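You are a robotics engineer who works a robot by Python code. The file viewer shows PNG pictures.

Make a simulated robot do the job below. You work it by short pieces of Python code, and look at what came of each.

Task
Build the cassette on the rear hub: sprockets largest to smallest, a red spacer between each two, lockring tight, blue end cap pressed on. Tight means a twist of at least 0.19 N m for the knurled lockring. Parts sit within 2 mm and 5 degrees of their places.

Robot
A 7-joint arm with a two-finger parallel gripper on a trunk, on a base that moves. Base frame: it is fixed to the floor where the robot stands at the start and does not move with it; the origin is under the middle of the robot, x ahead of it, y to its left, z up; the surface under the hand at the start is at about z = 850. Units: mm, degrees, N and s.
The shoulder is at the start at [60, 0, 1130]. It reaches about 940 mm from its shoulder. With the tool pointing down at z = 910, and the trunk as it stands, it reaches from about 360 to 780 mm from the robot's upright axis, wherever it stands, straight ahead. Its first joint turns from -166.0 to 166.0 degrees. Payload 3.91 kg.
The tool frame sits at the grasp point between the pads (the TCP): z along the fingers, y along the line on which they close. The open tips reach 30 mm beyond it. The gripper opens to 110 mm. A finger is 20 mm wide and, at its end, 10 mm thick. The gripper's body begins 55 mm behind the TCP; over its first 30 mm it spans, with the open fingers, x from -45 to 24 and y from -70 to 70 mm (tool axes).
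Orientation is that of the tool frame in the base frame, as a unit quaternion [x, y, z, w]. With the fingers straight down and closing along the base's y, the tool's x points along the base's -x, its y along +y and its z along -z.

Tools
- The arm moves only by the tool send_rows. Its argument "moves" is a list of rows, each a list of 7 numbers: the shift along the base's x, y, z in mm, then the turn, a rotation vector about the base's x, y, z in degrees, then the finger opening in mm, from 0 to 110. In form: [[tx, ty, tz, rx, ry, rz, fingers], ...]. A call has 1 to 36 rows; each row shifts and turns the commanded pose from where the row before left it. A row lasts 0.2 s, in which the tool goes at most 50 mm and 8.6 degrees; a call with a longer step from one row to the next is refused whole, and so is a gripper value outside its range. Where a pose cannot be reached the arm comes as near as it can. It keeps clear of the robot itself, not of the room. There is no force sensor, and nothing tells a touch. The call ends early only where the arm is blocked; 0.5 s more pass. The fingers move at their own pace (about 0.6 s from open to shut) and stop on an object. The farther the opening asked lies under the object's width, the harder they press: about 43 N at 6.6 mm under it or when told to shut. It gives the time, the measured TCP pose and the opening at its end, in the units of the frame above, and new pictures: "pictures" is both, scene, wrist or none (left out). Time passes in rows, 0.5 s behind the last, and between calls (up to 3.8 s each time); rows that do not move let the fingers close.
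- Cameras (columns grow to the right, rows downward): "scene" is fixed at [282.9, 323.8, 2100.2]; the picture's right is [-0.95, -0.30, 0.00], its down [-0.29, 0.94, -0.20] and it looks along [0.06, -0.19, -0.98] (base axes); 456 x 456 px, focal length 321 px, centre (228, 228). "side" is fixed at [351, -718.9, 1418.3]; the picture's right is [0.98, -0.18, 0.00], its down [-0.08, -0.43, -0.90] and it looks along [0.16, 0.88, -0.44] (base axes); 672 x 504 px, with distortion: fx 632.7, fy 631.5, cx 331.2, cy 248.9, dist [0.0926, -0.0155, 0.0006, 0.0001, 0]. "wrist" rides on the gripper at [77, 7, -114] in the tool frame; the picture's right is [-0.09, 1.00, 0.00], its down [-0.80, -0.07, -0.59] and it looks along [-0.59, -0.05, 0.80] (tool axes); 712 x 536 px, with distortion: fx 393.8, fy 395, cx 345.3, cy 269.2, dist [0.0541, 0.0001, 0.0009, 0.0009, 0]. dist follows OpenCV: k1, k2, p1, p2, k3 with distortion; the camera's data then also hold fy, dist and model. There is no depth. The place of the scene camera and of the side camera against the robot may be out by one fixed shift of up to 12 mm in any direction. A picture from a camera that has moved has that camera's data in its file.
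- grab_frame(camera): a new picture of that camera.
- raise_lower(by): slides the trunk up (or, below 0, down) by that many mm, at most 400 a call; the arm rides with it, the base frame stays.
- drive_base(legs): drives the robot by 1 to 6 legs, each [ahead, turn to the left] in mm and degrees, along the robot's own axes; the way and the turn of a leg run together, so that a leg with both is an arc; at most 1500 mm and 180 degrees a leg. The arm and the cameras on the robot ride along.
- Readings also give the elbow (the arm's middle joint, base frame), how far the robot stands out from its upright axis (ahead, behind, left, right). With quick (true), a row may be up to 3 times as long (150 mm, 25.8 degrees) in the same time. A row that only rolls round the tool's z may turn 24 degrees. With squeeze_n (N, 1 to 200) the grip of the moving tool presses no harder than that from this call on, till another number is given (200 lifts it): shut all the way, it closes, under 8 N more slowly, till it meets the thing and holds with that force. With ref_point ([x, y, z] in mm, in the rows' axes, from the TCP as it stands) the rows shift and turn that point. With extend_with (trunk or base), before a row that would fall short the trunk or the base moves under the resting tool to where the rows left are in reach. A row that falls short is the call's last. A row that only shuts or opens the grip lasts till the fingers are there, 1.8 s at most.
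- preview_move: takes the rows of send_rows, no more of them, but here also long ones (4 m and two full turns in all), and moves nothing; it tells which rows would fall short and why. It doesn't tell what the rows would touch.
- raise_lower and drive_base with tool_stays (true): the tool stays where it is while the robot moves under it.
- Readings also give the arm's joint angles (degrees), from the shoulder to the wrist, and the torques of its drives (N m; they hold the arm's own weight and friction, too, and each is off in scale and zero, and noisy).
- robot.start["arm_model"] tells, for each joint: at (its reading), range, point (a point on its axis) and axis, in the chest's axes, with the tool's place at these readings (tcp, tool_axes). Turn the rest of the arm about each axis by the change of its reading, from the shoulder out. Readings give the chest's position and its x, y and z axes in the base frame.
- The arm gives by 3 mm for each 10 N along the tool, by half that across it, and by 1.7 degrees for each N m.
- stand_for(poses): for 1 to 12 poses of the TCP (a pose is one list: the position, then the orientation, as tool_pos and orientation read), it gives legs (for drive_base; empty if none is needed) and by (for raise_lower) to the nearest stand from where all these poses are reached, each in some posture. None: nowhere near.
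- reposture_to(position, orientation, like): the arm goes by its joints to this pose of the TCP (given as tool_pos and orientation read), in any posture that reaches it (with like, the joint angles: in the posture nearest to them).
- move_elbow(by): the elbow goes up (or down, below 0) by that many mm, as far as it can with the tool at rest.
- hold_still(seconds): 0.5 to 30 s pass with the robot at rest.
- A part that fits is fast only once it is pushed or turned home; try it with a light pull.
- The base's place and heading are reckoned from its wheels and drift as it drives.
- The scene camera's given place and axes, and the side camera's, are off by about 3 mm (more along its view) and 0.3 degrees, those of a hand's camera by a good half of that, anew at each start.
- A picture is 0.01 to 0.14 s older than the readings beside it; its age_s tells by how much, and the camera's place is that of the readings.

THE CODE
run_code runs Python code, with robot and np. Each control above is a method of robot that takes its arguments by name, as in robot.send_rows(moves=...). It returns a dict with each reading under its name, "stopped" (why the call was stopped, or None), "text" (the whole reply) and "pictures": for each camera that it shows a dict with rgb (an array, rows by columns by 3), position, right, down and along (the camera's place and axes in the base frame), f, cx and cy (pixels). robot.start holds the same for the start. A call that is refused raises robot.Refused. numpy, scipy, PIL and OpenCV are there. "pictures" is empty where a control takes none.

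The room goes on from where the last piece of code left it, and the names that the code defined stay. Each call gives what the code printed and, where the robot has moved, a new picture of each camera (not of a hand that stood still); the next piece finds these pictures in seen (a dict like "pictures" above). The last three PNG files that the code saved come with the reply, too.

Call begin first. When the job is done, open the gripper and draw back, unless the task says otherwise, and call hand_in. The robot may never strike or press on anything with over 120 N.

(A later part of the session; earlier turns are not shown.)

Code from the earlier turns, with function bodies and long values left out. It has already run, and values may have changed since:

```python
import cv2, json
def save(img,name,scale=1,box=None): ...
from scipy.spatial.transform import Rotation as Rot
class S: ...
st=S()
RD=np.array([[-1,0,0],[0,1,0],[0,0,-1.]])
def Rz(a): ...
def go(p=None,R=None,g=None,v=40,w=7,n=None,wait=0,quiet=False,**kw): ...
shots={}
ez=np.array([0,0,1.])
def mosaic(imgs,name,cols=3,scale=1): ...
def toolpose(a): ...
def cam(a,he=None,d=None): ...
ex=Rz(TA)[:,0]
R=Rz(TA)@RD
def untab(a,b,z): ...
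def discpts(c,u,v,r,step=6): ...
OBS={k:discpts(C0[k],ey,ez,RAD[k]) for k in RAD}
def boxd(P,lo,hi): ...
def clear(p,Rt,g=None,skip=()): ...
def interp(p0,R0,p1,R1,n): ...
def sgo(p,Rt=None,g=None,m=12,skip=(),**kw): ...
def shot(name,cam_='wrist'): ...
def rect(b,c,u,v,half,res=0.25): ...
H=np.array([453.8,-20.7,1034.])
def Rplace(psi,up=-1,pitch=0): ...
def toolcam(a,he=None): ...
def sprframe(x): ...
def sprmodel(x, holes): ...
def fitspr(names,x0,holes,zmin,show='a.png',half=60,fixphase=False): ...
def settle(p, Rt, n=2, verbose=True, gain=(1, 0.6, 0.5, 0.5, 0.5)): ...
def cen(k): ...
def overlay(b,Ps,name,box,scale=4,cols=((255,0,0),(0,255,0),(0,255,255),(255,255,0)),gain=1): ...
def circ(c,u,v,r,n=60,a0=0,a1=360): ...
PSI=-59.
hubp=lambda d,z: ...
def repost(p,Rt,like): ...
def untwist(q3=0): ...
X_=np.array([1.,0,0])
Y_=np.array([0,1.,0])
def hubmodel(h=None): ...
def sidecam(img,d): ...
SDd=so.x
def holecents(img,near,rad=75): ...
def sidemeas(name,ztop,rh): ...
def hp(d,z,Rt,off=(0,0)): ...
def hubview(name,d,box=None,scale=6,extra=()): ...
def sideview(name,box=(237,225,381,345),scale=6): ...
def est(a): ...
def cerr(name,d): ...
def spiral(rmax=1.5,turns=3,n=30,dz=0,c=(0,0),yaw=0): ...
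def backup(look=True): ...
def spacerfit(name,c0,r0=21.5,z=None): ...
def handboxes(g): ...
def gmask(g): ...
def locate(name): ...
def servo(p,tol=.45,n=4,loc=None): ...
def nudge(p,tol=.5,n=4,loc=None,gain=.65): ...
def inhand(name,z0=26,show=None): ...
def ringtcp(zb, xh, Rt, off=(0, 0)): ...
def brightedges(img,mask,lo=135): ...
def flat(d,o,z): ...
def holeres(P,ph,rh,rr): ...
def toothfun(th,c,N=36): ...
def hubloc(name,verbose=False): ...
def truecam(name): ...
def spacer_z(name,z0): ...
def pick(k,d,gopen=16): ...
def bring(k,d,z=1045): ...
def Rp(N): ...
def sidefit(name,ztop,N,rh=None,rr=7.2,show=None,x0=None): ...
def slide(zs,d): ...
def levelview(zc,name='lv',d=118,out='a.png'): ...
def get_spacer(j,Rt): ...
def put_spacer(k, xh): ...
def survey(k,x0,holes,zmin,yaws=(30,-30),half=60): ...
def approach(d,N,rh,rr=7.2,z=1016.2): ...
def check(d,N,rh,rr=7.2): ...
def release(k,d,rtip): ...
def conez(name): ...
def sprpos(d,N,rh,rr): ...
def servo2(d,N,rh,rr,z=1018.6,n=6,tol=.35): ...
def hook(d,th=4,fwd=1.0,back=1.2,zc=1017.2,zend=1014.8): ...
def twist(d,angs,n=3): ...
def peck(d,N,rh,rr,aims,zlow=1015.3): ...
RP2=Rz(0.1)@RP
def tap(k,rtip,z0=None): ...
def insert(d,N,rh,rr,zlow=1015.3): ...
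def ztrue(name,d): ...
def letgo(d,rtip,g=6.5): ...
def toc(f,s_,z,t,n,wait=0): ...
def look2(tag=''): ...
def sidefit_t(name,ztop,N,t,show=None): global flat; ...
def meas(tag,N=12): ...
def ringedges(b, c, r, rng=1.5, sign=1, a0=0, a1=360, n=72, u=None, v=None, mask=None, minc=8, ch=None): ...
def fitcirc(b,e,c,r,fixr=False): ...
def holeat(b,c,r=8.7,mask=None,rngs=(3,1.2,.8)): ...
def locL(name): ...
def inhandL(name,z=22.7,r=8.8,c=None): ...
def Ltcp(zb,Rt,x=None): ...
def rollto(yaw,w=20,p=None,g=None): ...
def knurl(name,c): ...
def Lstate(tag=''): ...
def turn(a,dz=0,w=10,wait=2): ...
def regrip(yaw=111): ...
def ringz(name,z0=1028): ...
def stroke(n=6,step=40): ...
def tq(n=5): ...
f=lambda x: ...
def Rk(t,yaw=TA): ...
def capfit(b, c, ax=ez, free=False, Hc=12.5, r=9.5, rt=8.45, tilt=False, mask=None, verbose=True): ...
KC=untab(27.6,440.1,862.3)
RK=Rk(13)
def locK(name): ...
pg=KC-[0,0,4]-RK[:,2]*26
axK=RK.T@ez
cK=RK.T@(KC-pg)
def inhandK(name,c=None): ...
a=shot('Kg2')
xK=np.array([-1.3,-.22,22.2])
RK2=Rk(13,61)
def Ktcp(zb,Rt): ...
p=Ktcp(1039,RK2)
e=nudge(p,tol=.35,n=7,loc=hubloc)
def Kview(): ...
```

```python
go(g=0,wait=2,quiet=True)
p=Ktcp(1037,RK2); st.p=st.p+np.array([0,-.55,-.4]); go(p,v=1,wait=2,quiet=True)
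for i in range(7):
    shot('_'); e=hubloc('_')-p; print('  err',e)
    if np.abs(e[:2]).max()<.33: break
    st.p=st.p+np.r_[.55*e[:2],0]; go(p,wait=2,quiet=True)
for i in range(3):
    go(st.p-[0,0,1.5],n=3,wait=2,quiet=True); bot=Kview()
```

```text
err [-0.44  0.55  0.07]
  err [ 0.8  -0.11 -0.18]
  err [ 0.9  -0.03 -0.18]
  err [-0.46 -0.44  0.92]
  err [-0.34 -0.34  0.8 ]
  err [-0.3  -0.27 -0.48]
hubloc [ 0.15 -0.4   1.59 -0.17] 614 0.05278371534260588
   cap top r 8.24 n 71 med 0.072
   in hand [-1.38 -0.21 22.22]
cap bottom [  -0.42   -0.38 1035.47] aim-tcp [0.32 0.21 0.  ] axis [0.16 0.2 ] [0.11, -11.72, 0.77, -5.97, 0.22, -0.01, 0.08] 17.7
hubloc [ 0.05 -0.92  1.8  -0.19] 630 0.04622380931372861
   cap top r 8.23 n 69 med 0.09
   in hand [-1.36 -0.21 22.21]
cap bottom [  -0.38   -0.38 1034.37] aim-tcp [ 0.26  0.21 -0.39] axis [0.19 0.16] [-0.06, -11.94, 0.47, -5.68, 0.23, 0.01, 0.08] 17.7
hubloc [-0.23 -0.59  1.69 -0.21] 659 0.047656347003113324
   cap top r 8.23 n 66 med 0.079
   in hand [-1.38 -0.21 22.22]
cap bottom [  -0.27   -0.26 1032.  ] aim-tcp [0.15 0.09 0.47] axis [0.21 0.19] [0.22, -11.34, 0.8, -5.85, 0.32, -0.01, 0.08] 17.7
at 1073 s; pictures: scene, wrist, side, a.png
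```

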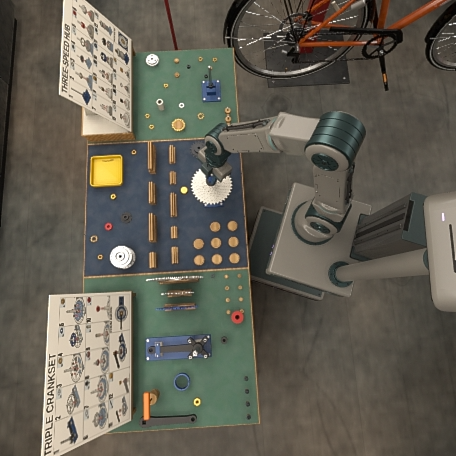

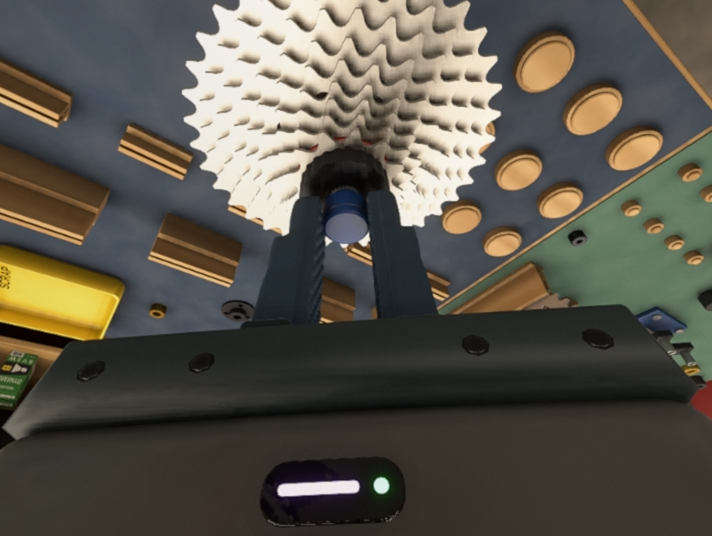

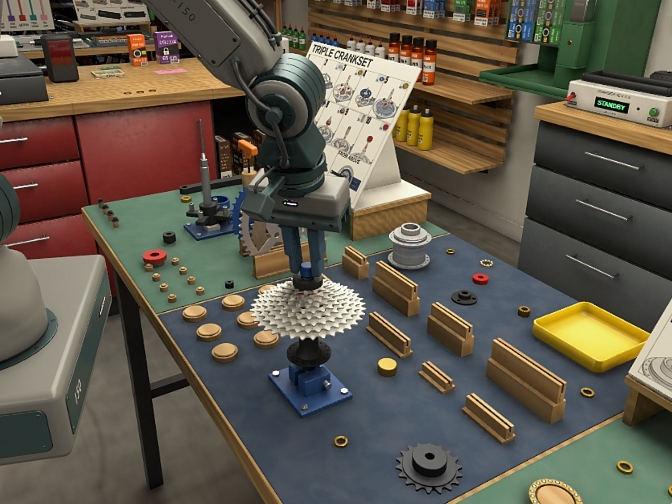

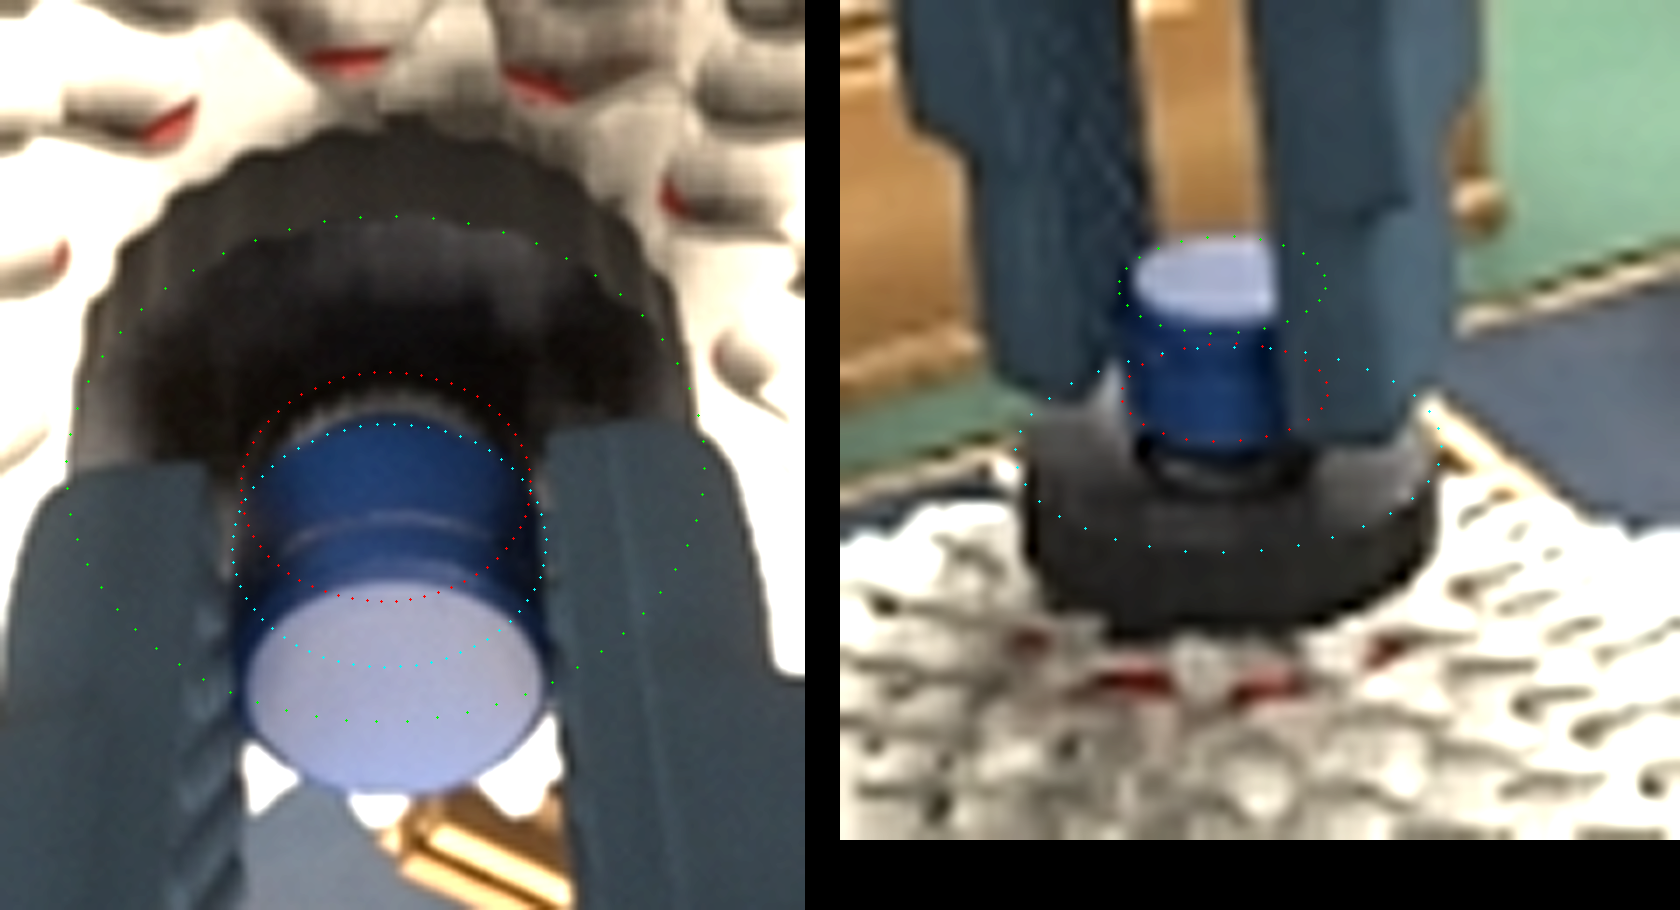

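```python
for i in range(6):
    go(st.p-[0,0,1.5],n=3,wait=2,quiet=True); bot=Kview()
    lag=hubloc('Kh')[2]-st.p[2]
    if lag>4.5: break
```

```text
hubloc [ 0.38 -0.46  1.51 -0.2 ] 691 0.0509693585161798
   cap top r 8.24 n 59 med 0.072
   in hand [-1.4  -0.22 22.22]
cap bottom [  -0.18   -0.27 1030.92] aim-tcp [0.06 0.11 0.05] axis [0.24 0.2 ] [0.11, -11.58, 1.09, -5.65, 0.24, -0.05, 0.07] 17.7
hubloc [ 0.25 -0.38  2.01 -0.24] 704 0.04634742882403509
   cap top r 8.22 n 56 med 0.071
   in hand [-1.39 -0.24 22.22]
cap bottom [  -0.27   -0.25 1029.75] aim-tcp [ 0.21  0.07 -0.27] axis [0.17 0.2 ] [-1.05, -12.13, 1.24, -5.24, 0.31, 0.11, 0.1] 17.7
hubloc [-0.55 -0.63  0.94 -0.21] 707 0.04535710481073154
   cap top r 8.23 n 56 med 0.072
   in hand [-1.38 -0.23 22.22]
cap bottom [  -0.43   -0.29 1029.  ] aim-tcp [ 0.36  0.15 -1.02] axis [0.15 0.13] [-0.34, -11.14, 0.95, -5.54, 0.3, 0.1, 0.07] 17.7
hubloc [-0.58 -0.66  0.89 -0.21] 705 0.04227864608680333
   cap top r 8.23 n 56 med 0.075
   in hand [-1.39 -0.23 22.22]
cap bottom [  -0.45   -0.3  1028.96] aim-tcp [ 0.48  0.22 -2.46] axis [0.   0.04] [0.0, -9.77, 0.77, -4.42, 0.04, 0.0, 0.08] 17.7
hubloc [-0.55 -1.2   1.1  -0.15] 704 0.04982813755232252
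   cap top r 8.24 n 55 med 0.07
   in hand [-1.42 -0.24 22.23]
cap bottom [  -0.39   -0.25 1028.94] aim-tcp [ 0.46  0.14 -3.95] axis [-0.04  0.12] [-0.37, -7.83, 1.16, -2.96, 0.11, 0.25, 0.05] 17.7
hubloc [-0.65 -1.19  1.15 -0.09] 705 0.049637396093772275
   cap top r 8.22 n 56 med 0.074
   in hand [-1.41 -0.24 22.22]
cap bottom [  -0.45   -0.26 1028.97] aim-tcp [ 0.54  0.19 -5.47] axis [-0.11  0.05] [0.01, -7.08, 0.73, -2.58, -0.22, -0.1, 0.1] 17.7
at 1079 s; pictures: scene, wrist, side, a.png
```

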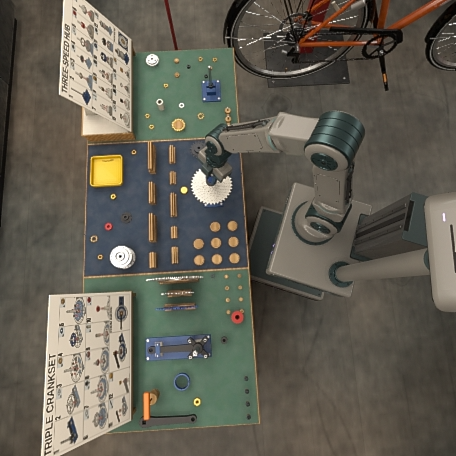

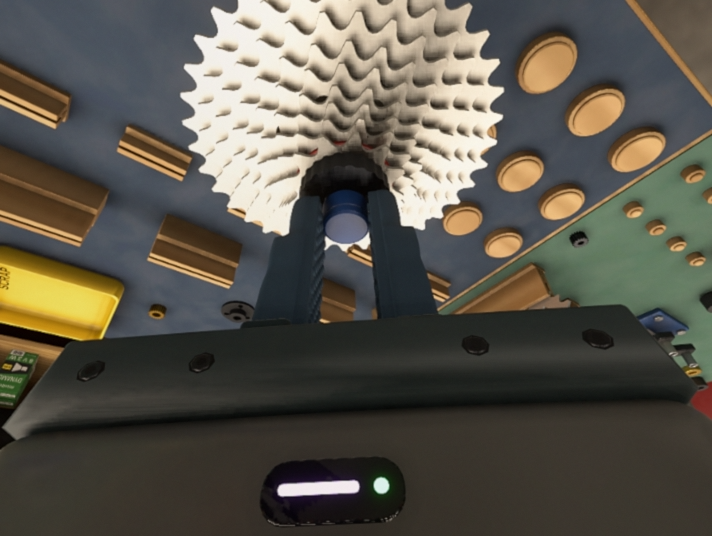

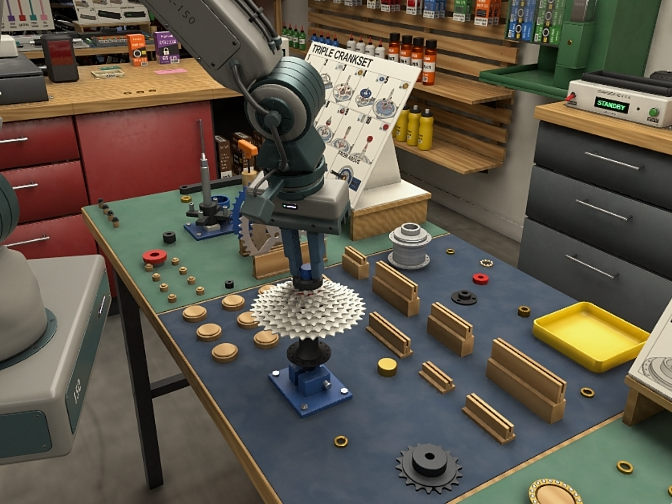

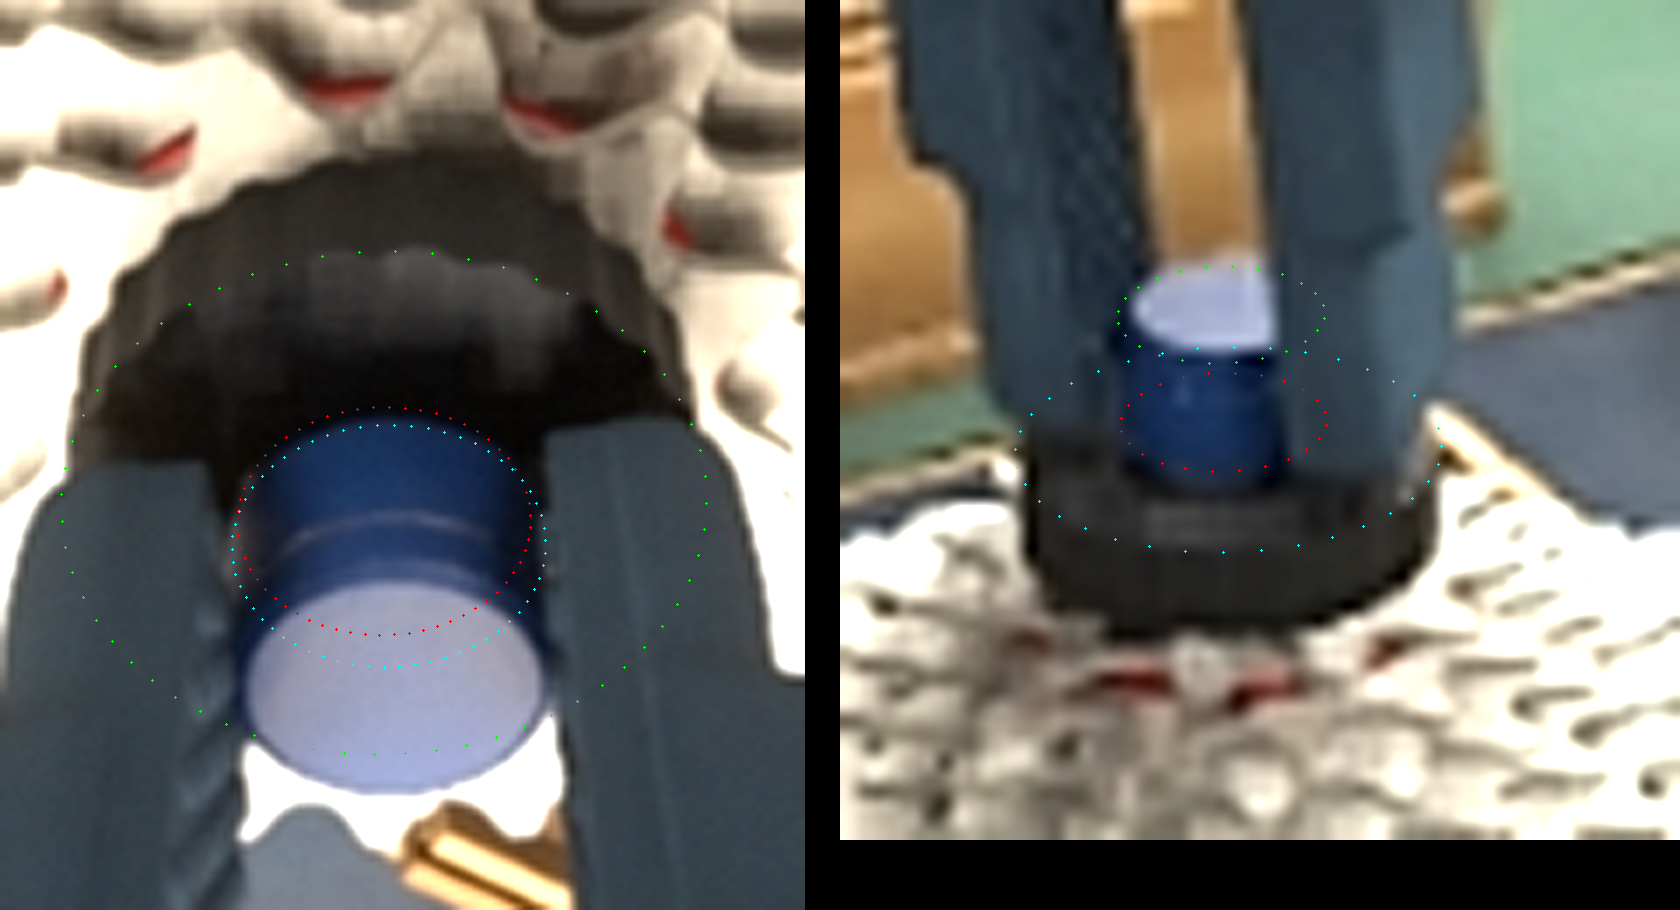

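```python
for i in range(3):
    go(st.p-[0,0,1.3],n=3,wait=2,quiet=True); bot=Kview()
    if bot[2]<1028.3: break
```

```text
hubloc [-0.55 -1.22  1.15 -0.1 ] 709 0.04532290269873762
   cap top r 8.24 n 54 med 0.071
   in hand [-1.45 -0.23 22.23]
cap bottom [  -0.35   -0.26 1028.94] aim-tcp [ 0.49  0.21 -6.74] axis [-0.16  0.07] [-0.21, -6.12, 0.83, -1.38, -0.13, 0.13, 0.11] 17.8
hubloc [-0.51 -1.    1.14 -0.17] 710 0.04483644510215094
   cap top r 8.24 n 53 med 0.066
   in hand [-1.51 -0.24 22.25]
cap bottom [  -0.3    -0.23 1028.92] aim-tcp [ 0.54  0.32 -7.99] axis [-0.27 -0.06] [0.29, -4.23, 0.34, -0.81, -0.45, -0.18, 0.08] 17.8
hubloc [-0.47 -0.94  1.05 -0.18] 705 0.047428487972969426
   cap top r 8.22 n 53 med 0.07
   in hand [-1.51 -0.26 22.25]
cap bottom [  -0.24   -0.19 1028.84] aim-tcp [ 0.51  0.28 -9.21] axis [-0.3  -0.08] [0.74, -3.57, 0.12, -0.27, -0.5, -0.32, 0.07] 17.8
at 1083 s; pictures: scene, wrist, side, a.png
```

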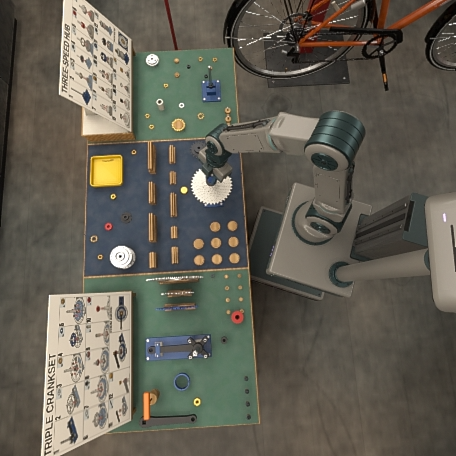

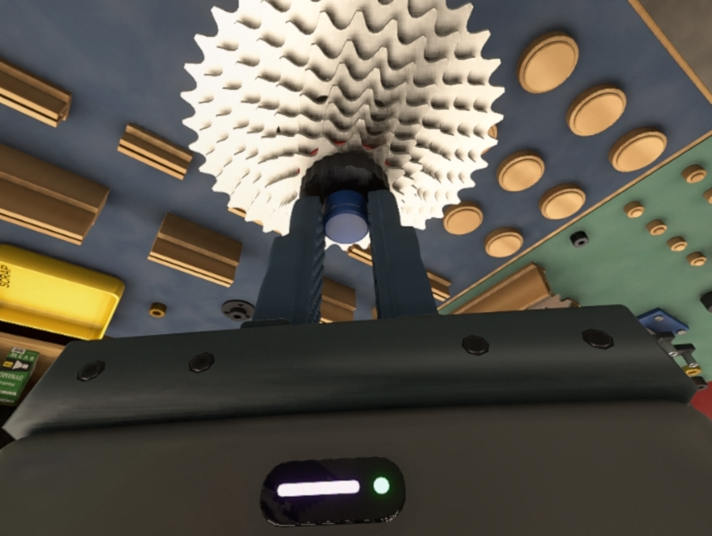

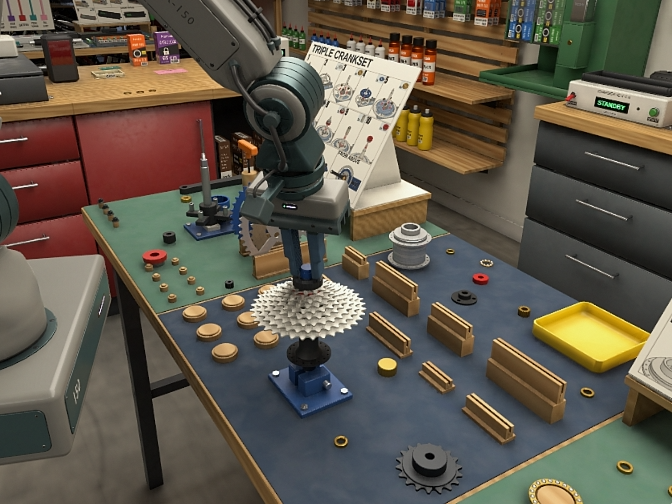

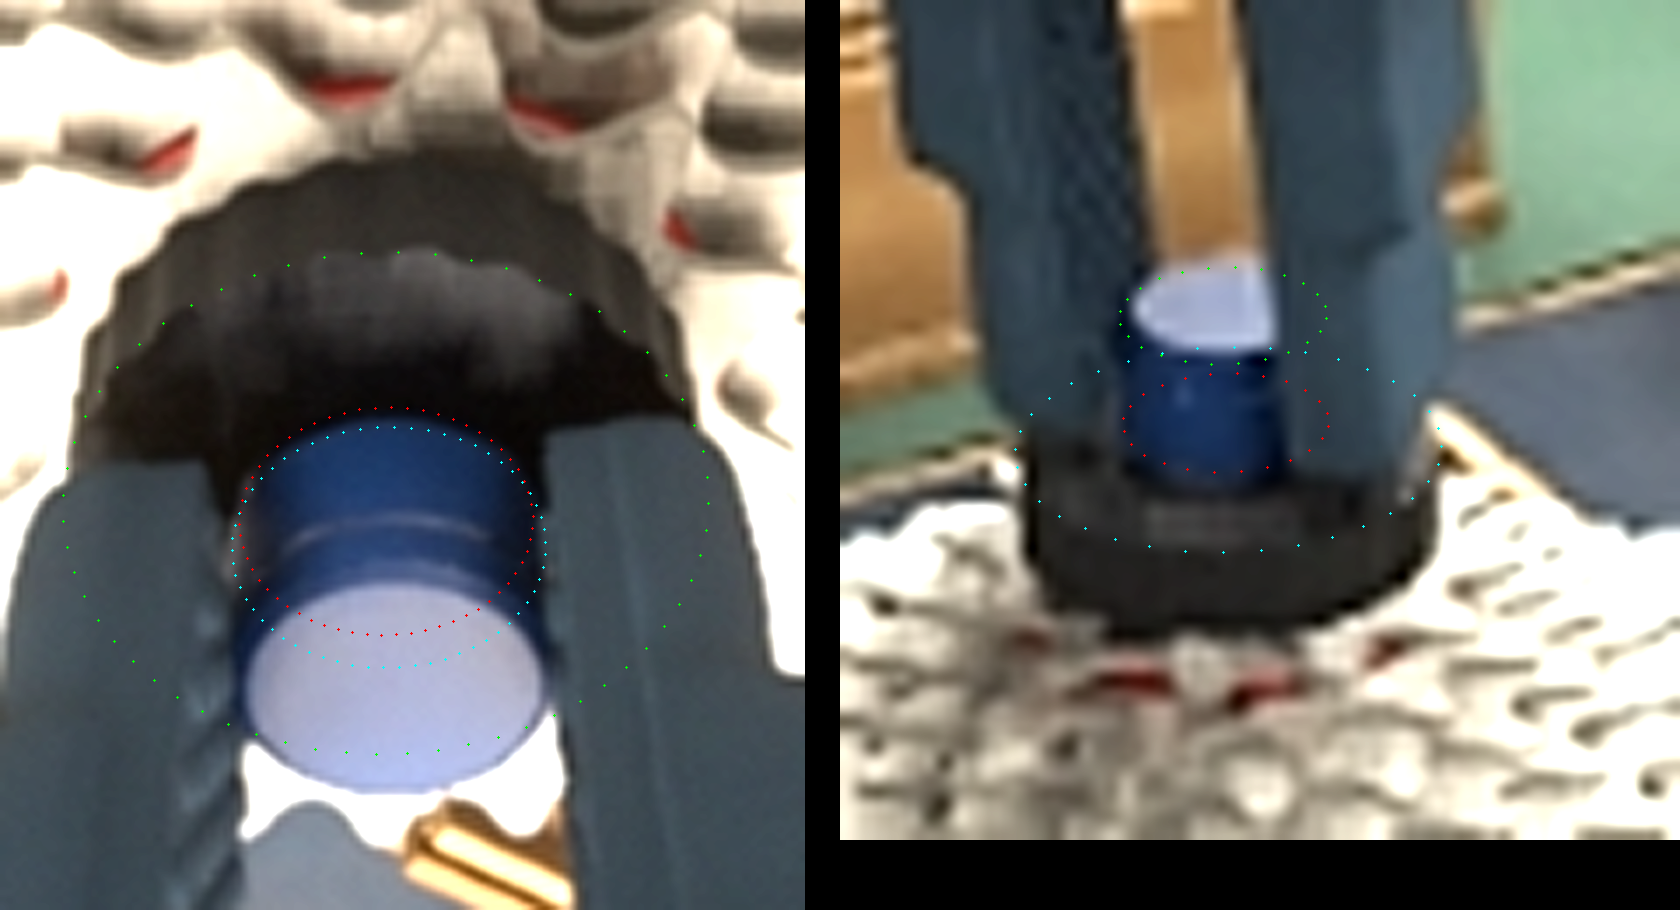

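```python
go(st.p+[-.4,-.25,9.2],v=2,wait=2,quiet=True); bot=Kview()
for i in range(2):
    go(st.p+[0,0,1.1],n=2,wait=2,quiet=True); bot=Kview()
    if bot[2]>1029.6: break
```

```text
hubloc [ 0.27 -0.79  1.4  -0.2 ] 705 0.0453568999297822
   cap top r 8.23 n 54 med 0.071
   in hand [-1.49 -0.27 22.24]
cap bottom [  -0.23   -0.54 1029.13] aim-tcp [ 0.01  0.22 -0.34] axis [-0.15  0.14] [0.0, -11.8, 0.32, -4.42, -0.05, 0.44, 0.18] 17.8
hubloc [-0.69 -0.59  0.88 -0.19] 709 0.050685272222055135
   cap top r 8.23 n 55 med 0.073
   in hand [-1.45 -0.24 22.24]
cap bottom [  -0.32   -0.51 1029.11] aim-tcp [0.04 0.04 0.76] axis [-0.08  0.37] [-0.63, -12.21, 1.64, -6.12, 0.6, 0.48, 0.13] 17.7
hubloc [-0.7  -0.62  0.97 -0.18] 706 0.046842759771658804
   cap top r 8.24 n 55 med 0.064
   in hand [-1.42 -0.24 22.23]
cap bottom [  -0.36   -0.57 1029.18] aim-tcp [0.06 0.06 1.79] axis [-0.09  0.38] [-0.96, -13.18, 1.69, -6.05, 0.61, 0.83, 0.09] 17.7
at 1086 s; pictures: scene, wrist, side, a.png
```

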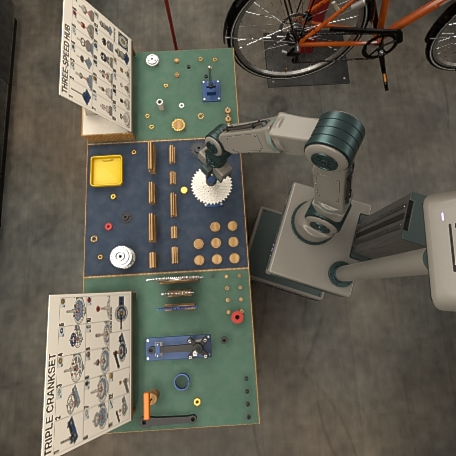

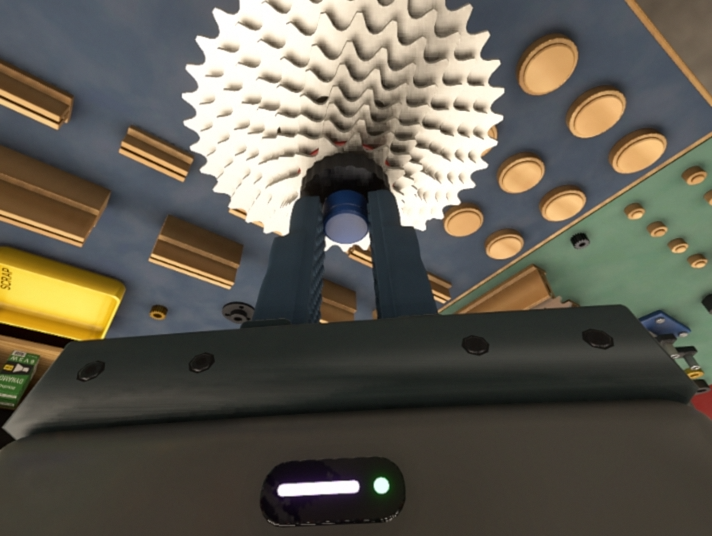

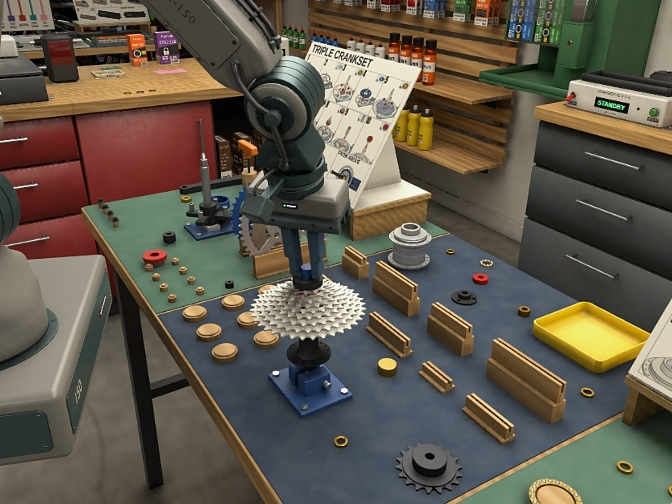

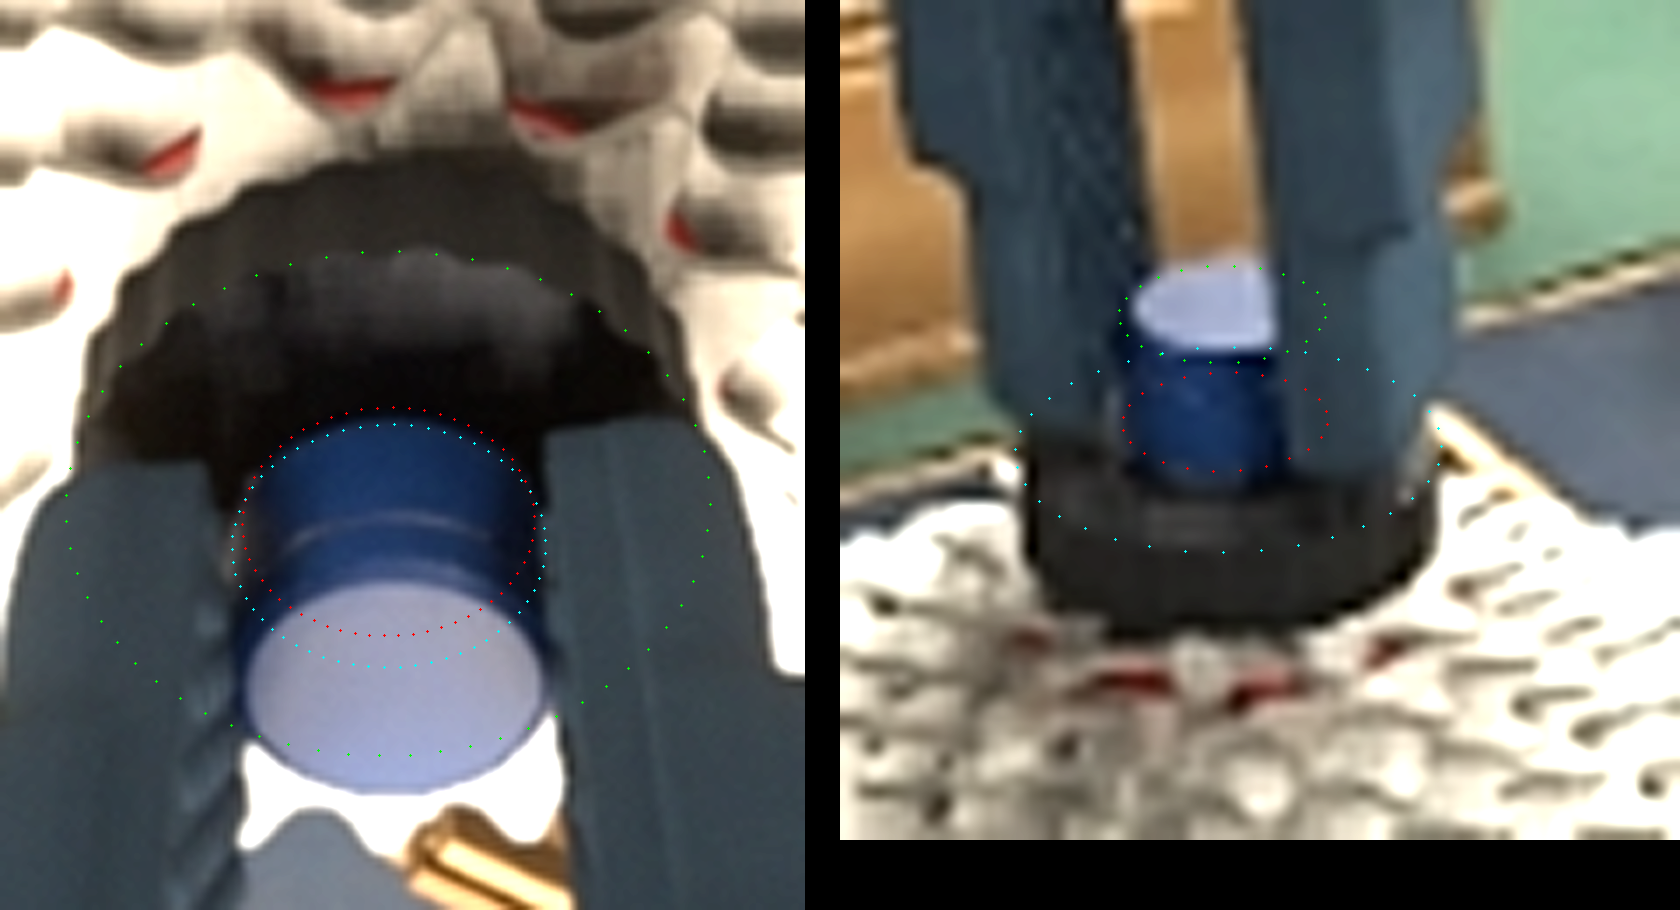

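```python
go(st.p-[0,0,7],v=2,wait=2,quiet=True); go(st.p+[0,0,5],v=2,wait=2,quiet=True)
go(g=40,wait=3,quiet=True); go(st.p+[0,0,45],v=10,quiet=True)
OBS['cap']=np.vstack([discpts(np.r_[H[:2],1041],X_,Y_,10),discpts(np.r_[H[:2],1026],X_,Y_,20)])
go(np.r_[st.p[:2],1140],v=25,g=0,quiet=True)
go([430,50,1150],Rz(31)@RD,v=25,w=7,quiet=True)
if abs(st.last['joint angles'][2])>12: untwist(0)
go(hubp(110,1140),Rplace(PSI,-1,45),v=30,w=6.5,quiet=True)
go(hp(118,1090,RP2),RP2,v=30,w=6.5,quiet=True)
def levelview2(zc,name='lv',d=118,out='a.png'):
    sgo(hp(d,zc+7,RP2),RP2,v=15,wait=2,quiet=True,m=10)
    a=shot(name); b=cam(a); dd=np.r_[H[:2]-b['position'][:2],0]; dd/=np.linalg.norm(dd)
    im=rect(b,[H[0],H[1],1020],np.cross(dd,ez),ez,40,.05)[250:1250,200:1400].copy()
    im=(np.clip(im/255.*1.15,0,1)**.7*255).astype(np.uint8)
    for z in range(1000,1046,5):
        y=int(round(799.5-250-(z-1020)*20)); cv2.line(im,(1130,y),(1200,y),(255,0,0),1); cv2.putText(im,str(z),(1060,y+5),0,.6,(255,0,0),1)
    if out: save(im,out)
    return im
levelview2(1027.5);
```

```text
at 1098 s; pictures: scene, wrist, side, a.png
```

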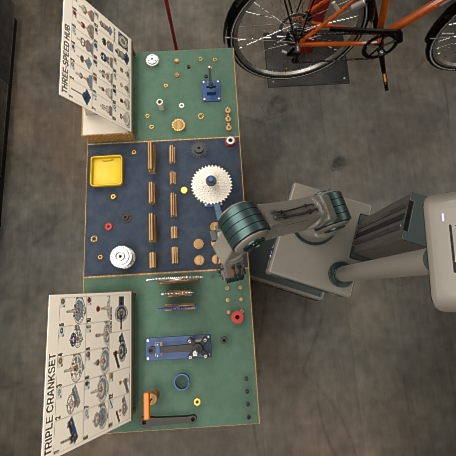

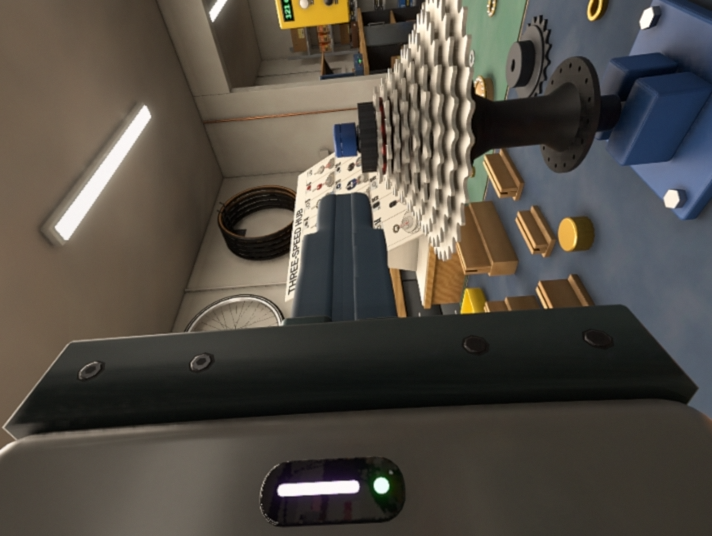

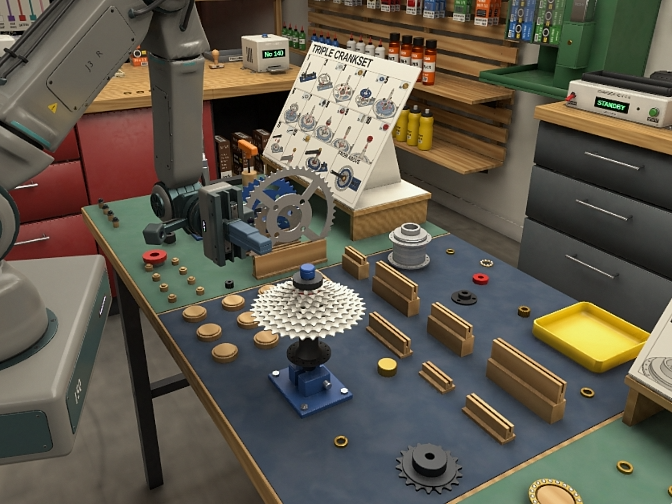

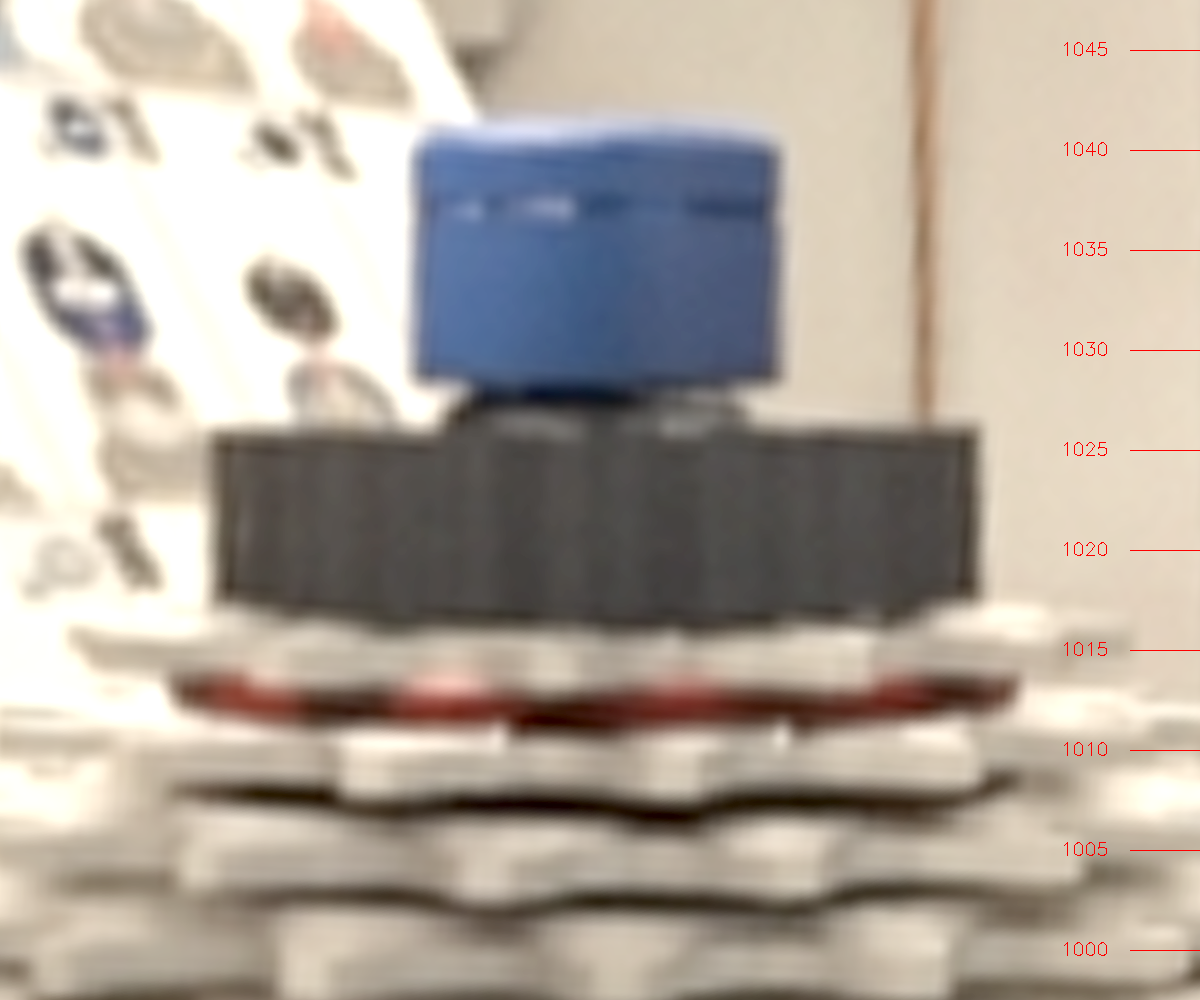

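```python
backup()
if abs(st.last['joint angles'][2])>6: untwist(0)
sgo(np.r_[H[:2],1100],R,v=20,wait=1,quiet=True)
p=np.r_[H[:2]+[-.05,-.12],1074]; go(p+[0,0,4],v=6,wait=2,quiet=True); shot('_'); st.p=st.p+.7*(hubloc('_',True)-st.p)
go(p,v=2,wait=2,quiet=True); e=nudge(p,tol=.6,n=4,loc=hubloc)
for dz in (3,2,3,3,3,2,2):
    go(st.p-[0,0,dz],v=1,wait=2,quiet=True); shot('Kp'); t=hubloc('Kp'); print(np.round(t-np.r_[H[:2],0],2),'lag',round(t[2]-st.p[2],2),st.last['joint torques'],st.last['grip_width'])
    if np.abs(t[:2]-H[:2]).max()>2.5: break
go(np.r_[st.p[:2],1076],v=3,wait=2,quiet=True)
```

```text
t 1102.9 pos [ 401.2  101.3 1108.7] err [ 1.2  1.3 -1.3] rerr [0.19 0.17 0.1 ] g 0.0 q [-4.3, 3.6, 12.5, 125.9, -0.7, 50.6, -13.8] stop None
t 1104.2 pos [ 399.9  100.9 1108.5] err [-0.1  0.9 -1.5] rerr [0.11 0.03 0.1 ] g 0.0 q [-15.5, 3.2, 0.9, 126.0, 0.1, 50.7, -14.8] stop None
hubloc [ 1.05  0.09  1.51 -0.12] 830 0.04055536074903645
  err [ 0.14 -0.16  0.3 ]
[  -0.9    -0.39 1071.93] lag 0.93 [0.21, -12.05, 0.47, -5.92, 0.05, 0.02, 0.06] 0.0
[  -0.86   -0.45 1071.76] lag 2.76 [0.17, -10.38, 0.47, -4.81, 0.09, 0.02, 0.07] 0.0
[  -0.81   -0.44 1071.67] lag 5.67 [-0.19, -7.27, 0.66, -3.72, 0.19, -0.51, 0.08] 0.0
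[  -0.89   -0.33 1071.63] lag 8.63 [-0.61, -4.57, 1.38, -1.02, 0.33, -0.13, 0.08] 0.0
[  -0.95   -0.32 1071.72] lag 11.72 [-0.77, -2.04, 1.23, 1.21, 0.28, -0.27, 0.07] 0.0
[  -0.9    -0.3  1071.71] lag 13.71 [0.41, 0.05, 0.84, 1.6, 0.11, -0.39, 0.04] 0.0
[  -0.84   -0.26 1071.7 ] lag 15.7 [0.3, 1.82, 0.67, 3.08, 0.04, -0.51, 0.04] 0.0
at 1118 s; pictures: scene, wrist, side
```

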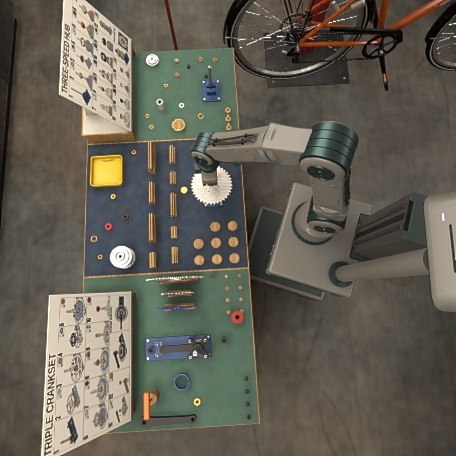

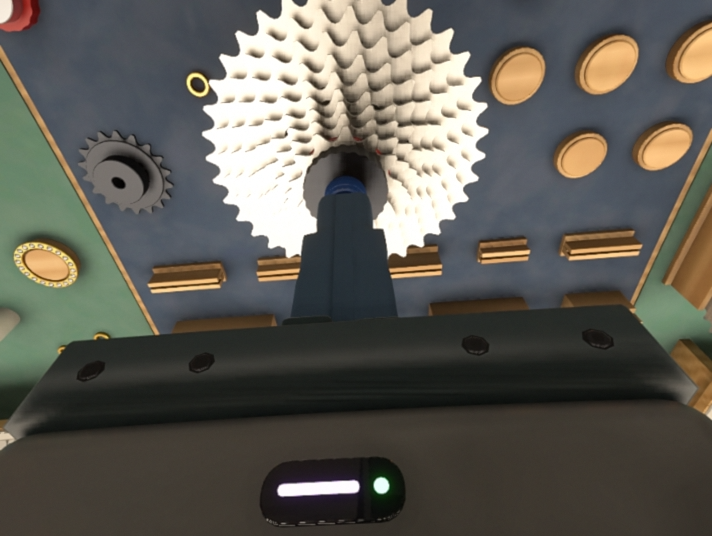

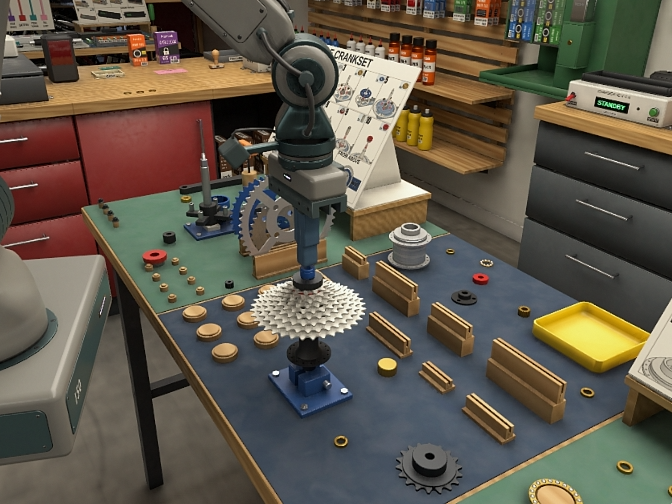

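```python
go(np.r_[st.p[:2],1130],v=15,quiet=True); go(g=110,wait=2,quiet=True); a=shot('fin')
go([350,-170,1180],R,v=25,wait=3)
s=shot('fins','side'); sc=robot.grab_frame(camera='scene')['pictures']['scene']
s0=robot.start['pictures']['side']['rgb']; sc0=robot.start['pictures']['scene']['rgb']
mosaic([s0,s['rgb']],'a.png',2,1.4)
mosaic([cv2.resize(x[30:450,50:290],None,fx=3,fy=3,interpolation=cv2.INTER_CUBIC) for x in (sc0,sc['rgb'])],'b.png',2)
```

```text
t 1122.8 pos [ 350.7 -168.8 1178. ] err [ 0.7  1.2 -2. ] rerr [ 0.09  0.13 -0.23] g 110.1 q [9.3, -4.7, -19.8, 121.9, -1.7, 62.7, -49.0] stop None
at 1123 s; pictures: scene, wrist, side, a.png, b.png
```

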